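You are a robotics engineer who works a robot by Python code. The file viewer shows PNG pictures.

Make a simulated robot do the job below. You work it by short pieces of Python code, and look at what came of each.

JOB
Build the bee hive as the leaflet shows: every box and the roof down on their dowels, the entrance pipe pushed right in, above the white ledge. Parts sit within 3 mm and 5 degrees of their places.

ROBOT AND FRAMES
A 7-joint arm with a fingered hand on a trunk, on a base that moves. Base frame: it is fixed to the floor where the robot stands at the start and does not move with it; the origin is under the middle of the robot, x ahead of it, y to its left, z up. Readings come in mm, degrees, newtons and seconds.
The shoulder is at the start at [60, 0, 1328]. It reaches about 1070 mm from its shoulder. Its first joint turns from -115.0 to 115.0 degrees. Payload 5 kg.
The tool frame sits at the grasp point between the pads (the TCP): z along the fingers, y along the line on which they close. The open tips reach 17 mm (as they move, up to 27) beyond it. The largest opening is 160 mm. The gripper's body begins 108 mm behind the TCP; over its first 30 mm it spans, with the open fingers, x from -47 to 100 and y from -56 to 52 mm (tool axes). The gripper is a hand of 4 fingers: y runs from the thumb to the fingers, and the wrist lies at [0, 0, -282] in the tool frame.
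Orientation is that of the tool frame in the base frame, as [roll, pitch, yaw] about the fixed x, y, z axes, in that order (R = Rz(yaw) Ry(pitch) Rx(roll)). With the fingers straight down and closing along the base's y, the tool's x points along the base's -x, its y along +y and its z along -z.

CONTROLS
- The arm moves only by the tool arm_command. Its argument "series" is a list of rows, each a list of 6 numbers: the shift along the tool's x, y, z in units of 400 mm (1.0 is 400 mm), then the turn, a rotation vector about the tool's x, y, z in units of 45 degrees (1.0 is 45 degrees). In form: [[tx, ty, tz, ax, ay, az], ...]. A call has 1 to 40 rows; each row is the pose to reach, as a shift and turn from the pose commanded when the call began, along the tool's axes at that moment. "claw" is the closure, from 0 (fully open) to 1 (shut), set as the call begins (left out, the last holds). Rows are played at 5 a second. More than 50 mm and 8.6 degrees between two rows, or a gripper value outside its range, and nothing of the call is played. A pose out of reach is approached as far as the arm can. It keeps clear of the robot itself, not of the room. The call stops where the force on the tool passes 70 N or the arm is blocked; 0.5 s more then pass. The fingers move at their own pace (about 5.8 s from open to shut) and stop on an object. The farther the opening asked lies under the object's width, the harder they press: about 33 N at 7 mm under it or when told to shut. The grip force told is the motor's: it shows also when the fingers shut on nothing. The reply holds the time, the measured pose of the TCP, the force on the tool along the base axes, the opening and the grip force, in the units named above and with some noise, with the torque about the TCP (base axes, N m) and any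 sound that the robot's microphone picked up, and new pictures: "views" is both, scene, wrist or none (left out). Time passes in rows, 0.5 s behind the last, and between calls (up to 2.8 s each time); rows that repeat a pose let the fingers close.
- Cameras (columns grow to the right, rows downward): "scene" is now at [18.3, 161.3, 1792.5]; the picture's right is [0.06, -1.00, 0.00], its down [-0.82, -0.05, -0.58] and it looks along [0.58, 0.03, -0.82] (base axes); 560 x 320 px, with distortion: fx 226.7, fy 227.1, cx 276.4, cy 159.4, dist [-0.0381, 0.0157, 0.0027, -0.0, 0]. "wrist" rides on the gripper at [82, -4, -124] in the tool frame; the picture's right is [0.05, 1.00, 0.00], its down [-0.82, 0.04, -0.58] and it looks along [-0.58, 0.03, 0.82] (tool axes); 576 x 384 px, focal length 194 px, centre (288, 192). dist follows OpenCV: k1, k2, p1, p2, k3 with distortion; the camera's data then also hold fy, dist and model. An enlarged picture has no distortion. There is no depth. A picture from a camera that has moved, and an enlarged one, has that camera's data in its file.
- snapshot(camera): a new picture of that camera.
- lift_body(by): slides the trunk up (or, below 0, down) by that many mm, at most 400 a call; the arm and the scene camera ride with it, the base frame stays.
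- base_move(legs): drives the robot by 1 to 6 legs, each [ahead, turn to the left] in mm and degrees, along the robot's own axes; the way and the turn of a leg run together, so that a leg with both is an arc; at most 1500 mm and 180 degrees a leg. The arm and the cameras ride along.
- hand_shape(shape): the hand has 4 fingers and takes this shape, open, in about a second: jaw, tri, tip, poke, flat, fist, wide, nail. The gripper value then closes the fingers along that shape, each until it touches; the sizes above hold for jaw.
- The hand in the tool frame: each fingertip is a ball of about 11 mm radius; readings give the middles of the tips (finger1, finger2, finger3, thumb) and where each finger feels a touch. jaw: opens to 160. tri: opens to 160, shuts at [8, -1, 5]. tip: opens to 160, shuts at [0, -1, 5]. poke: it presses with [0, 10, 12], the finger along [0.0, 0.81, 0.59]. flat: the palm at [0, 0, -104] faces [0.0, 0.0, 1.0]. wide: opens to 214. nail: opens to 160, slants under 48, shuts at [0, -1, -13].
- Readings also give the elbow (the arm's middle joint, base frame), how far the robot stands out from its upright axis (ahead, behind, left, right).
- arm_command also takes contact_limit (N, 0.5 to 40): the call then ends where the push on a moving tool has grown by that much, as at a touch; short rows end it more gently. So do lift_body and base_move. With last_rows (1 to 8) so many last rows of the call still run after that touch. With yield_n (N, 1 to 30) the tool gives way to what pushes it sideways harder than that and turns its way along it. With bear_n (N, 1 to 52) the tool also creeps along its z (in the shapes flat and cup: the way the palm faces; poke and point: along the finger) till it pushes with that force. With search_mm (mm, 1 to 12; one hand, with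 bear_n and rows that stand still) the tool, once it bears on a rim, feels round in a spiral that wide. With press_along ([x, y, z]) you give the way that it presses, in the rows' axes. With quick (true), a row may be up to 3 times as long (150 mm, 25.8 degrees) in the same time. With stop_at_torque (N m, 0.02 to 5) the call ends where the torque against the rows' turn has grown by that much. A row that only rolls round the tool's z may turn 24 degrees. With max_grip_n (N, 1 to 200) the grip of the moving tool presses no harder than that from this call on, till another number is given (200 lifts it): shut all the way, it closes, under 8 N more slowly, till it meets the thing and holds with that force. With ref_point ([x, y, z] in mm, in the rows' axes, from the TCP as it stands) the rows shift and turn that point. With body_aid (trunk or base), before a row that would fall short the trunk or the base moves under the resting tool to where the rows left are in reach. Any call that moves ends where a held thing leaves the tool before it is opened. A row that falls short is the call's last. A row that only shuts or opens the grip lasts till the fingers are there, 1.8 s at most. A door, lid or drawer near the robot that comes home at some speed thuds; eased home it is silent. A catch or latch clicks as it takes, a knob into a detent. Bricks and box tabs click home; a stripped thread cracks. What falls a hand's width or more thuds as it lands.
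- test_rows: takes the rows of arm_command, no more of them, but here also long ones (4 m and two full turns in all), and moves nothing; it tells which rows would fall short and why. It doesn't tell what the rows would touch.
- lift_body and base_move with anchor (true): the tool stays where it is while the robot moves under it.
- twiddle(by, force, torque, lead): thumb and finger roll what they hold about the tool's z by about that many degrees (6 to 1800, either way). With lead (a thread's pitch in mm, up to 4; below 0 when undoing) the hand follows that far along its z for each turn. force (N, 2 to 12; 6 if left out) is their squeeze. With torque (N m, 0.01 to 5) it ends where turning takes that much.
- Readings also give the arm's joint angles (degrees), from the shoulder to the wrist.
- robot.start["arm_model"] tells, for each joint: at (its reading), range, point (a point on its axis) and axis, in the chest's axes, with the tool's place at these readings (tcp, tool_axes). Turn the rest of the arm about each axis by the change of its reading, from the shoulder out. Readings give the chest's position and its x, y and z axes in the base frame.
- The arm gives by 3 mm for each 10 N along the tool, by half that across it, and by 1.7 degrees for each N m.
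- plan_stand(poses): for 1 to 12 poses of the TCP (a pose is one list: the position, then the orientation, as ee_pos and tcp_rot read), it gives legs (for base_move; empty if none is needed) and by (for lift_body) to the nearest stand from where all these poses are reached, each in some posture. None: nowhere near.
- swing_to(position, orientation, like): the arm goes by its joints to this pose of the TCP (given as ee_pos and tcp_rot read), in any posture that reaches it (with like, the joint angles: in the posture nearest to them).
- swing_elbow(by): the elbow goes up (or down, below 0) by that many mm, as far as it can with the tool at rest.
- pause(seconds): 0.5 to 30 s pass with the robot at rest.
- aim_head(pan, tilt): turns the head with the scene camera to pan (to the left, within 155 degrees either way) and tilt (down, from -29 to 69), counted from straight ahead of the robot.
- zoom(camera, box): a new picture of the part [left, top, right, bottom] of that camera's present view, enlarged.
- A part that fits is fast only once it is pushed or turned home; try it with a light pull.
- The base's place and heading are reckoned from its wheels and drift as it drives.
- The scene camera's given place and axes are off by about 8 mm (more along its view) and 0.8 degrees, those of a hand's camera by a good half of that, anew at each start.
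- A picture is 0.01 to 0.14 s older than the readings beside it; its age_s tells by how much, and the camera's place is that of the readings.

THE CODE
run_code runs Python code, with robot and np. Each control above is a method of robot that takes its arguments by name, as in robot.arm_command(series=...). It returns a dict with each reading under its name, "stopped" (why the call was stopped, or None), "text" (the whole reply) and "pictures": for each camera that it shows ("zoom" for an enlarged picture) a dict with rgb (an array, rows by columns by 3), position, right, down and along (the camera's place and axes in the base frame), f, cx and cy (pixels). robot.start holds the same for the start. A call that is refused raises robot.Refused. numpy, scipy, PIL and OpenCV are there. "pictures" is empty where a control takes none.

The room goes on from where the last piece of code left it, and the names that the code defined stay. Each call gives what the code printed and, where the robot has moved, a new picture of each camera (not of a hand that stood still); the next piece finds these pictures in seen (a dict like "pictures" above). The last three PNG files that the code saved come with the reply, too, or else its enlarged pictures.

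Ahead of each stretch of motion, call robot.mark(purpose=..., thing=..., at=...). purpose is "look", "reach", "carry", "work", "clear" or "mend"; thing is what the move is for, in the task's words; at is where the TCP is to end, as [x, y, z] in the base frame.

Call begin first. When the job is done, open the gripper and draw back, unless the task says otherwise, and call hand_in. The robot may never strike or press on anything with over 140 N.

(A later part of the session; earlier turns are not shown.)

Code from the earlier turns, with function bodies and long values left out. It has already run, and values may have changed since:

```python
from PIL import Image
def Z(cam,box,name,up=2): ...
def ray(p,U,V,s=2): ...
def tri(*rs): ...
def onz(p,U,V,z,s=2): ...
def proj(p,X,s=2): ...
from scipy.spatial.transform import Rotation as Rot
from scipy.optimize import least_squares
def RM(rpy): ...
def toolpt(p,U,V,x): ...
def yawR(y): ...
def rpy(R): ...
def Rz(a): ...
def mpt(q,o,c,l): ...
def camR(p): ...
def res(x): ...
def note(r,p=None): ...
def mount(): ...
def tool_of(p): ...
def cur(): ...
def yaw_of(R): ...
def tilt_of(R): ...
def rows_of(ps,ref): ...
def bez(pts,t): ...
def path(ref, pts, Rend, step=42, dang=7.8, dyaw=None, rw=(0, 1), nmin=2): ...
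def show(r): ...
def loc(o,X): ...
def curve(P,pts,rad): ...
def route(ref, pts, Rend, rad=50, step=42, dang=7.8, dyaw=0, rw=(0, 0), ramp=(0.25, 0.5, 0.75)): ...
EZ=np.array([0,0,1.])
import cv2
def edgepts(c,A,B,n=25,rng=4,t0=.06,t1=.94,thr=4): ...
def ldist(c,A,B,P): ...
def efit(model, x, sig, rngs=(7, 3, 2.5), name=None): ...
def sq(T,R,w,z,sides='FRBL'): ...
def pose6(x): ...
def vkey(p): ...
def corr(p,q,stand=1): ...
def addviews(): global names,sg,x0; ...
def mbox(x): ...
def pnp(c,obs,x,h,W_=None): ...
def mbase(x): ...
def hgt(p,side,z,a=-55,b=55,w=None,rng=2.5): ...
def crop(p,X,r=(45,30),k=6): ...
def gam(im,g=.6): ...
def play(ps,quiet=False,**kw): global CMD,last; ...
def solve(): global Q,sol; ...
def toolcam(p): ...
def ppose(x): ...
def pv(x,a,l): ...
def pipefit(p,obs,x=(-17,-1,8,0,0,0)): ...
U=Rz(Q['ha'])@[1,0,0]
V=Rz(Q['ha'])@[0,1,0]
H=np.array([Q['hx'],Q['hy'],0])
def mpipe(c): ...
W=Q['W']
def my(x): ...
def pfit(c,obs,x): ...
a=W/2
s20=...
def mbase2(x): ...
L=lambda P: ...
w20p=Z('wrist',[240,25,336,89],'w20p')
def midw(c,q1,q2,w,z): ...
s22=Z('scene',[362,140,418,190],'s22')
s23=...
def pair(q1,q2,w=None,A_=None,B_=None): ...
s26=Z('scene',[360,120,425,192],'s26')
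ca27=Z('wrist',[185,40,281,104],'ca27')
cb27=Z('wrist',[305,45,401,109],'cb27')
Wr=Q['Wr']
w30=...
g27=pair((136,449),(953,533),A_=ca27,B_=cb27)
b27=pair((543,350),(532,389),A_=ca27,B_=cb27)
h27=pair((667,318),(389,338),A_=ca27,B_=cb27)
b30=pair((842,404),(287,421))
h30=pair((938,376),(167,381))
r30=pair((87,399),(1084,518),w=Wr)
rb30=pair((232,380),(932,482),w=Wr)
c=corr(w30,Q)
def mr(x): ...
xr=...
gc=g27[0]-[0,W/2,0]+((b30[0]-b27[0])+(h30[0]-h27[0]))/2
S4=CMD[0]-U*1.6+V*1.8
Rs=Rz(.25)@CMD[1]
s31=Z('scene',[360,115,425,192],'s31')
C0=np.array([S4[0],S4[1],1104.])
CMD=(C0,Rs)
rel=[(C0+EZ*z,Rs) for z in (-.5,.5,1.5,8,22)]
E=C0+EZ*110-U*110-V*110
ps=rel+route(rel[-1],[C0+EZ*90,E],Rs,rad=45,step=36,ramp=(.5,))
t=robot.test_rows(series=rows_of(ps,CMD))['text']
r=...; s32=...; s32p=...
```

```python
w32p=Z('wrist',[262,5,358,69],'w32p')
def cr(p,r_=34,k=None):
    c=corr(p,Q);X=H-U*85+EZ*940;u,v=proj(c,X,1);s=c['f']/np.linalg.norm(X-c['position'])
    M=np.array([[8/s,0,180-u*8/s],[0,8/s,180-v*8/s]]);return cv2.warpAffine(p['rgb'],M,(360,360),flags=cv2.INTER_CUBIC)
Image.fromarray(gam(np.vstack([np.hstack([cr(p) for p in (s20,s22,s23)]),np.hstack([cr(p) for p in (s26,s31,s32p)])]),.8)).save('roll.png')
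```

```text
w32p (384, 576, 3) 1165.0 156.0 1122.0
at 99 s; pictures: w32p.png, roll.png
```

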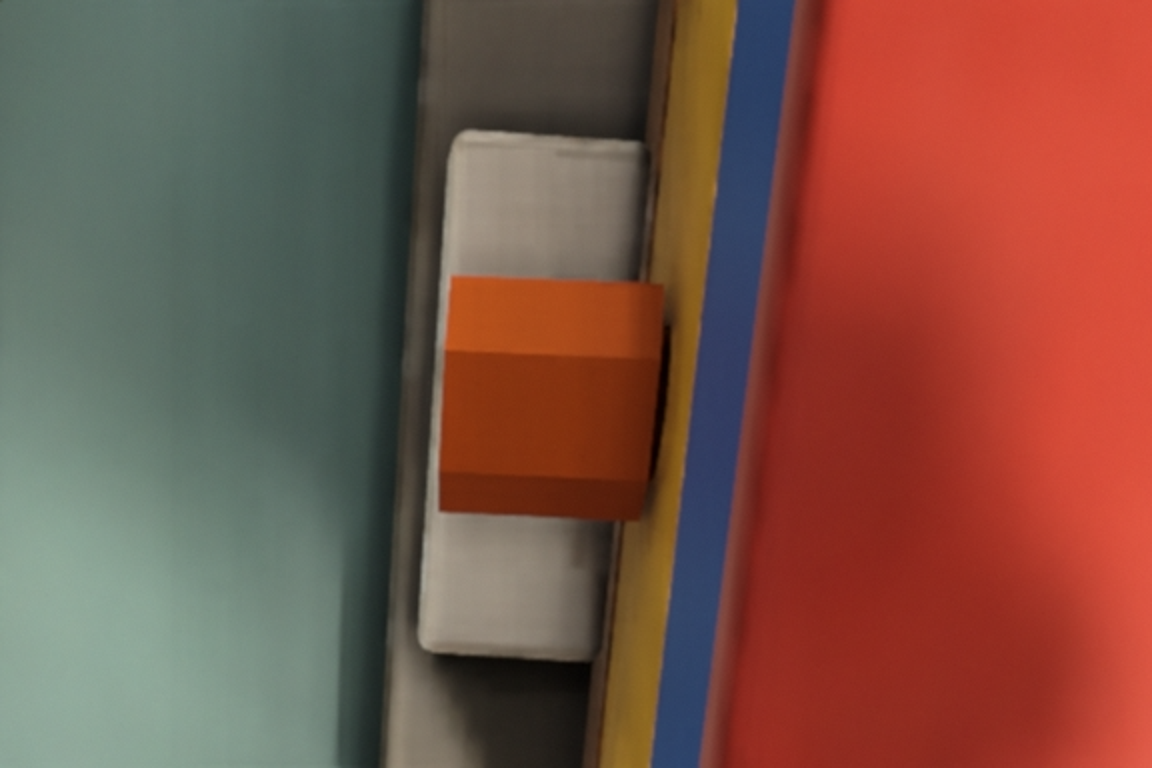

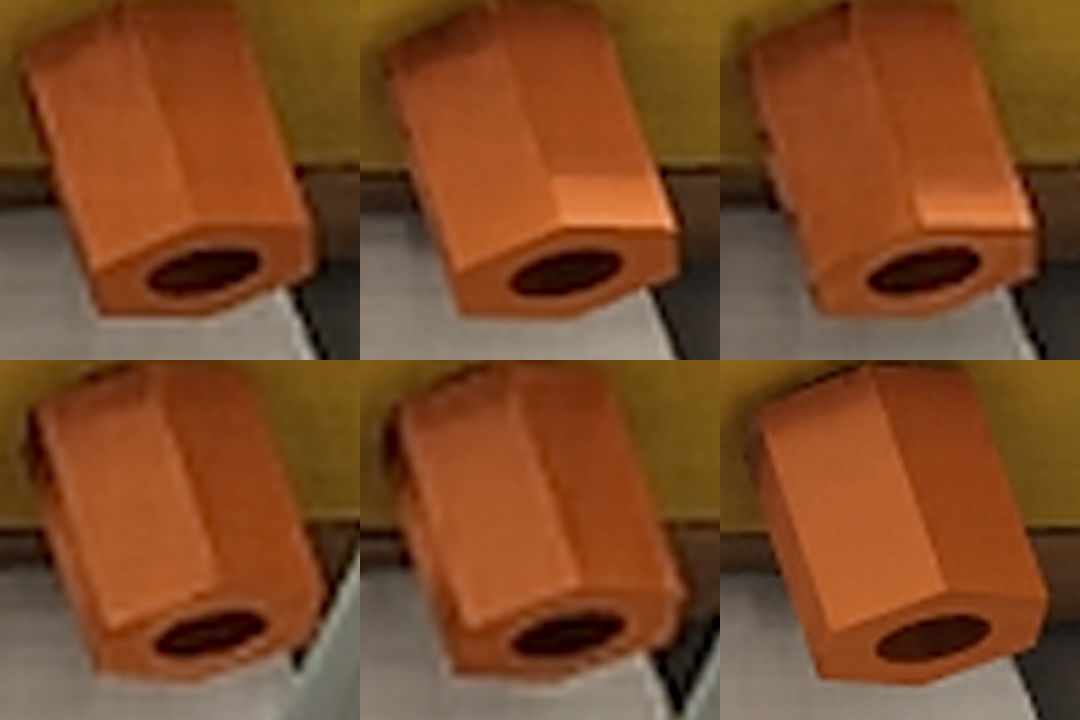

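```python
cs=corr(s32p,Q);cw=corr(w32p,Q)
Xs=pfit(cs,[((-a,a,0),(333,175)),((-a,-a,0),(980,165)),((-a,a,-59.6),(230,327)),((-a,-a,-59.6),(843,318))],[H[0],H[1],971,18.3])
def pw(x,ang,l,X):
    R=Rot.from_euler('xyz',x[3:6],degrees=True).as_matrix()
    return X[:3]+Rz(X[3])@(np.array([-a,0,-31.6])+x[:3]+R@np.array([-l*Q['Lp'],Q['Rp']*np.cos(np.radians(ang)),Q['Rp']*np.sin(np.radians(ang))]))
os_=[(60,1,638,356),(120,1,696,357),(180,1,688,383),(240,1,629,404),(300,1,576,400),(0,1,577,377),(60,0,603,234),(120,0,655,236),(0,0,543,258)]
ow=[(0,1,451,277),(60,1,445,351),(120,1,440,472),(180,1,439,511),(0,0,664,285),(60,0,662,360),(120,0,648,480),(180,0,640,521)]
def f(x):
    Xw=np.r_[Xs[:3]+U*x[6]+V*x[7],Xs[3]]
    seam=lambda z:(Xw[:3]+Rz(Xw[3])@[-a,-40,z],Xw[:3]+Rz(Xw[3])@[-a,40,z])
    return np.r_[(proj(cs,[pw(x,*o[:2],Xs) for o in os_])-[o[2:] for o in os_]).ravel(),(proj(cw,[pw(x,*o[:2],Xw) for o in ow])-[o[2:] for o in ow]).ravel(),
                 2*ldist(cw,*seam(-59.6),np.array([[679,0],[603,768]])/2)]
so=least_squares(f,[0,0,0,14,0,0,0,0]);print('pipe du,dv,dz,roll,pitch,yaw',so.x[:6],np.abs(so.fun).max().round(1))
c2=corr(s32,Q);w2=Wr/2
Xr=pfit(c2,[((-w2,w2,0),(503,320)),((-w2,-w2,0),(816,315)),((w2,-w2,0),(697,89)),((w2,w2,0),(414,93)),((-w2,w2,-17),(492,339)),((-w2,-w2,-17),(800,334))],[H[0],H[1],1089,18.3])
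print('roof yaw vs yellow',Xr[3]-Xs[3])
Image.fromarray(robot.snapshot(camera='scene')['pictures']['scene']['rgb']).resize((1120,640),Image.BICUBIC).save('final.png')
```

```text
pfit [837.62 -32.89 968.17  18.24] 1.5
pipe du,dv,dz,roll,pitch,yaw [-1.28 -0.53 -0.88 10.54 -4.99  0.71] 4.3
pfit [ 834.43  -31.59 1089.32   18.37] 2.8
roof yaw vs yellow 0.13212823117476447
at 99 s; pictures: final.png
```

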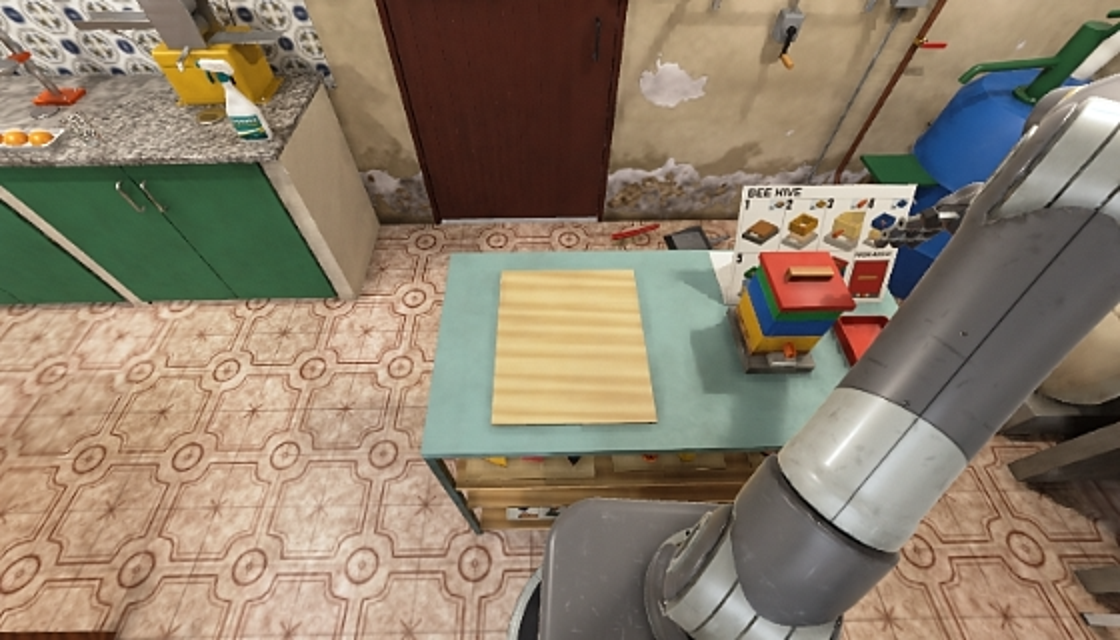

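```python
def Zavg(cam,box,n=6):
    ps_=[robot.zoom(camera=cam,box=box)['pictures']['zoom'] for _ in range(n)];p=dict(ps_[0]);p['rgb']=np.mean([q['rgb'] for q in ps_],0).round().astype(np.uint8);return p
wA=Zavg('wrist',[262,5,358,69]);sA=Zavg('scene',[376,166,412,188])
cw=corr(wA,Q);cs=corr(sA,Q);c20=corr(w20p,Q)
def pm(x,ang,l,off=0):
    R=Rz(18.3)@Rot.from_euler('xyz',x[3:6],degrees=True).as_matrix()
    return np.array(x[:3])+off+R@np.array([-l*x[6],x[7]*np.cos(np.radians(ang)),x[7]*np.sin(np.radians(ang))])
def topview(c):
    def m(x):
        E=[((a_,0),(a_,1)) for a_ in(0,60,120,180)]+[((a_,l),(a_+60,l)) for a_ in(0,60,120) for l in(0,1)]
        return [(c,pm(x,*p),pm(x,*q),.2,.8) for p,q in E]
    return m
def init(c,obs,x):
    x=np.array(x,float);s=np.array([9,9,.3,20,9,9,.5,.2])
    so=least_squares(lambda y:np.r_[(proj(c,[pm(y,*o[:2]) for o in obs])-[o[2:] for o in obs]-.5).ravel(),(y-x)/s],x);print('corner',so.x,np.abs(so.fun).max().round(1));return so.x
P0_=H-U*68+EZ*939.5
x=init(cw,ow,list(P0_)+[12,-3,0,28,12.5]);print('now, wrist',efit(topview(cw),x,[5,5,.3,10,10,10,1,.5],rngs=(2.5,2),name='fa'))
o20=[(180,1,419,177),(120,1,486,158),(60,1,659,170),(0,1,743,199),(180,0,412,593),(120,0,472,601),(60,0,631,612),(0,0,710,614)]
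x=init(c20,o20,list(P0_)+[2,-3,0,28,12.5]);print('61 s, wrist',efit(topview(c20),x,[5,5,.3,10,10,10,1,.5],rngs=(2.5,2),name='fb'))
x=init(corr(s32p,Q),os_,list(P0_)+[12,-3,0,28,12.5])
def ms(x):
    E=[((a_,0),(a_,1)) for a_ in(0,60,120,300)]+[((a_,1),(a_+60,1)) for a_ in range(0,360,60)]+[((0,0),(60,0)),((60,0),(120,0))]
    return [(cs,pm(x,*p),pm(x,*q),.2,.8) for p,q in E]
print('now, scene',efit(ms,x,[5,5,.3,10,10,10,.1,.5],rngs=(2.5,2),name='fc'))
```

```text
corner [768.45 -56.47 939.5   11.32  -3.61   0.9   27.89  12.56] 0.9
edges [(25, -0.1), (25, 0.13), (25, -0.16), (25, 0.06), (25, -0.16), (25, -0.01), (25, -0.07), (25, 0.14), (25, 0.2), (25, -0.08)]
now, wrist [768.37 -56.47 939.5   11.4   -3.91   0.72  27.88  12.66]
corner [769.11 -55.08 939.53   3.62  -3.64  -0.11  28.08  12.71] 1.3
edges [(25, -0.13), (21, 0.26), (25, -0.16), (25, 0.03), (25, -0.03), (25, -0.0), (25, -0.24), (25, 0.14), (25, 0.23), (22, -0.61)]
61 s, wrist [769.12 -55.17 939.53   3.52  -3.46  -0.15  28.15  12.67]
corner [769.89 -53.8  939.51   8.99  -5.81  -0.09  27.98  12.67] 2.0
edges [(25, 0.04), (25, -0.05), (25, 0.02), (25, -0.03), (25, -0.01), (11, 0.14), (25, -0.04), (25, 0.02), (25, 0.0), (0, None), (25, -0.01), (25, 0.07)]
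now, scene [769.36 -53.14 939.49  11.27  -4.37   0.85  27.75  12.69]
at 99 s; pictures: fa0.png, fb0.png, fc0.png
```

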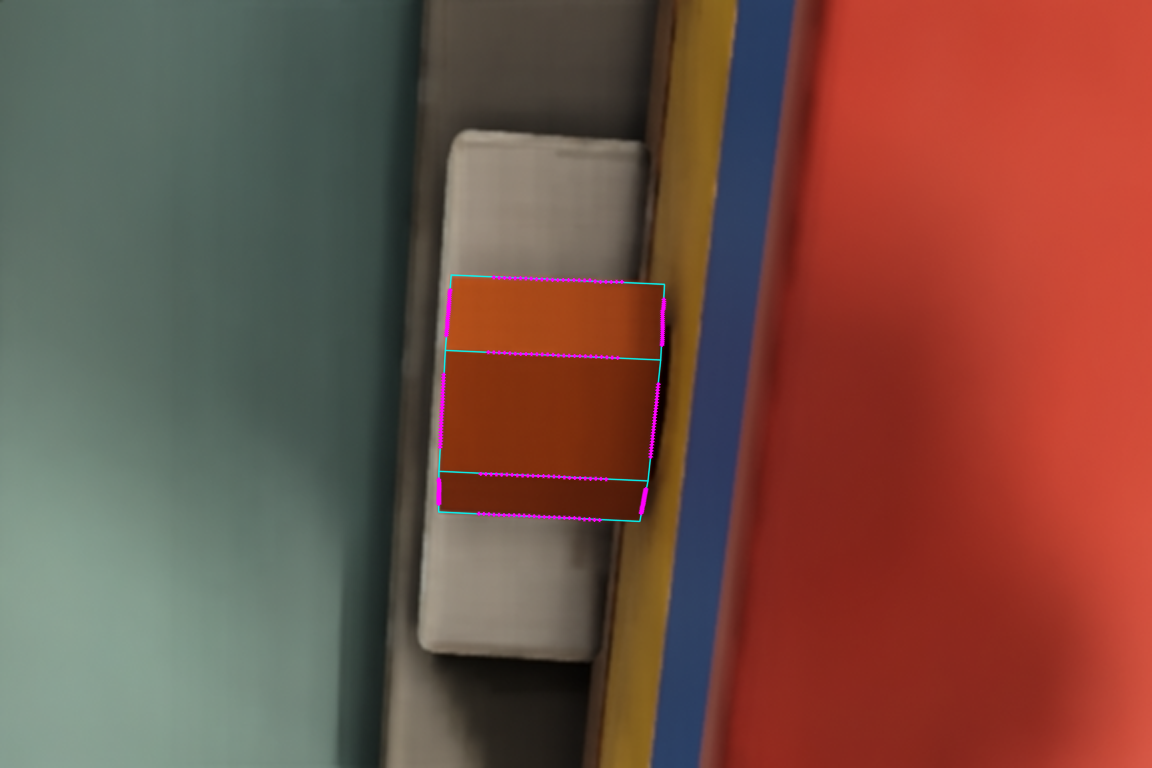

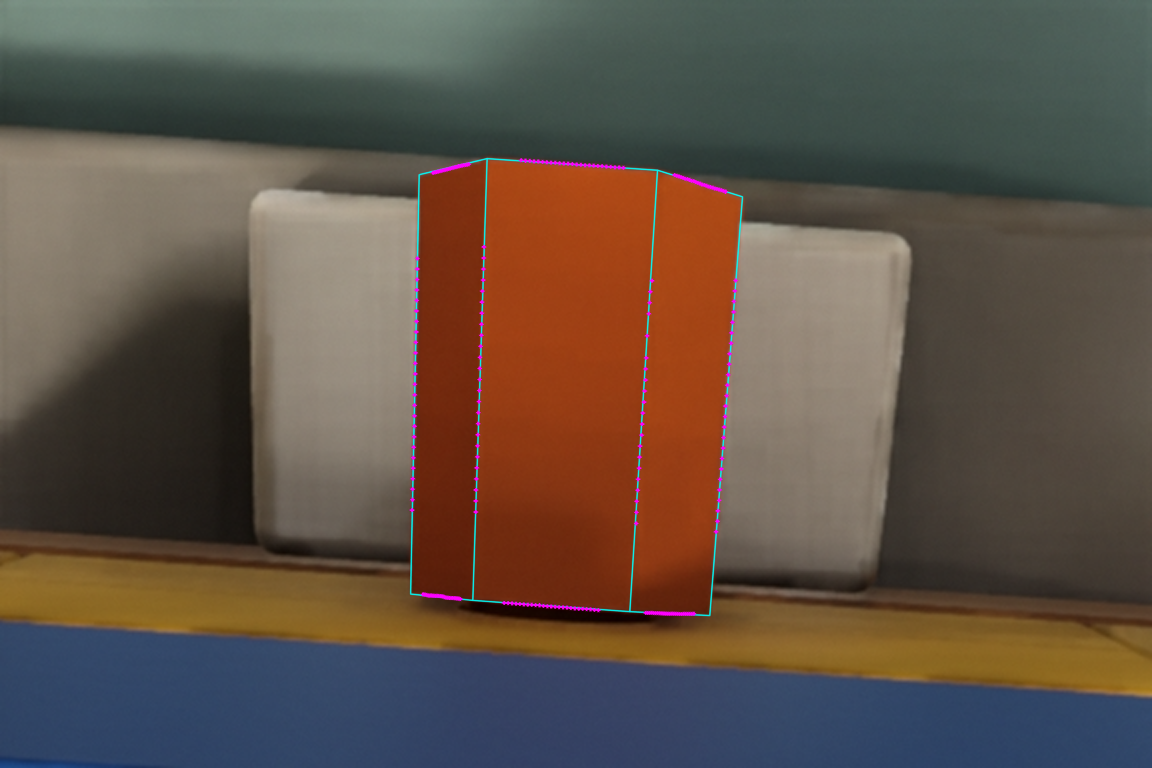

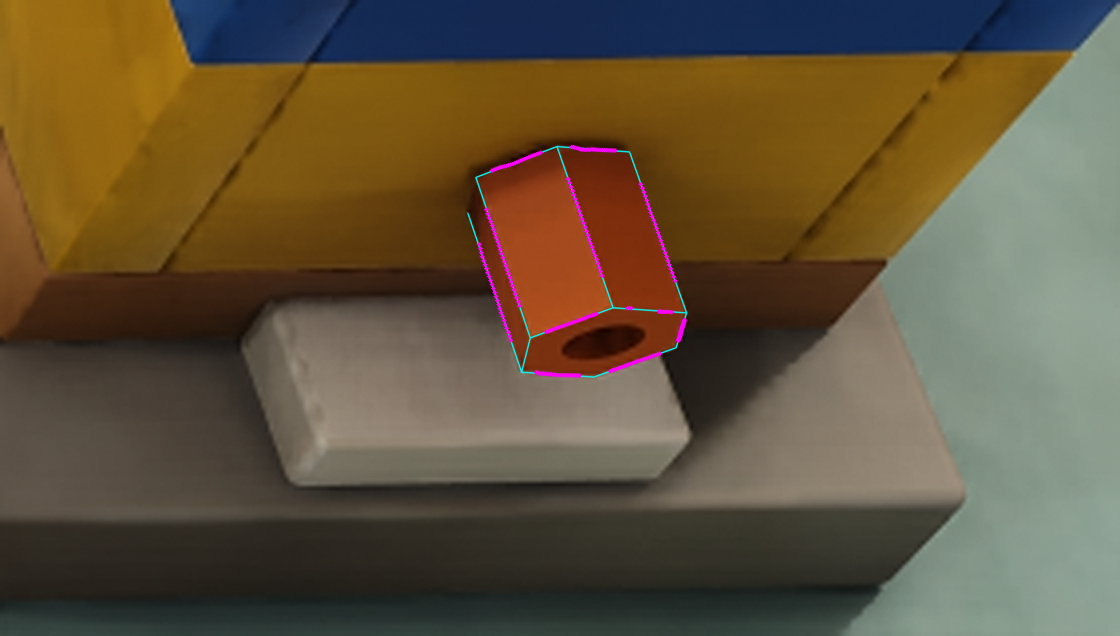

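Request:
hand_in()

```text
Handed in.
```

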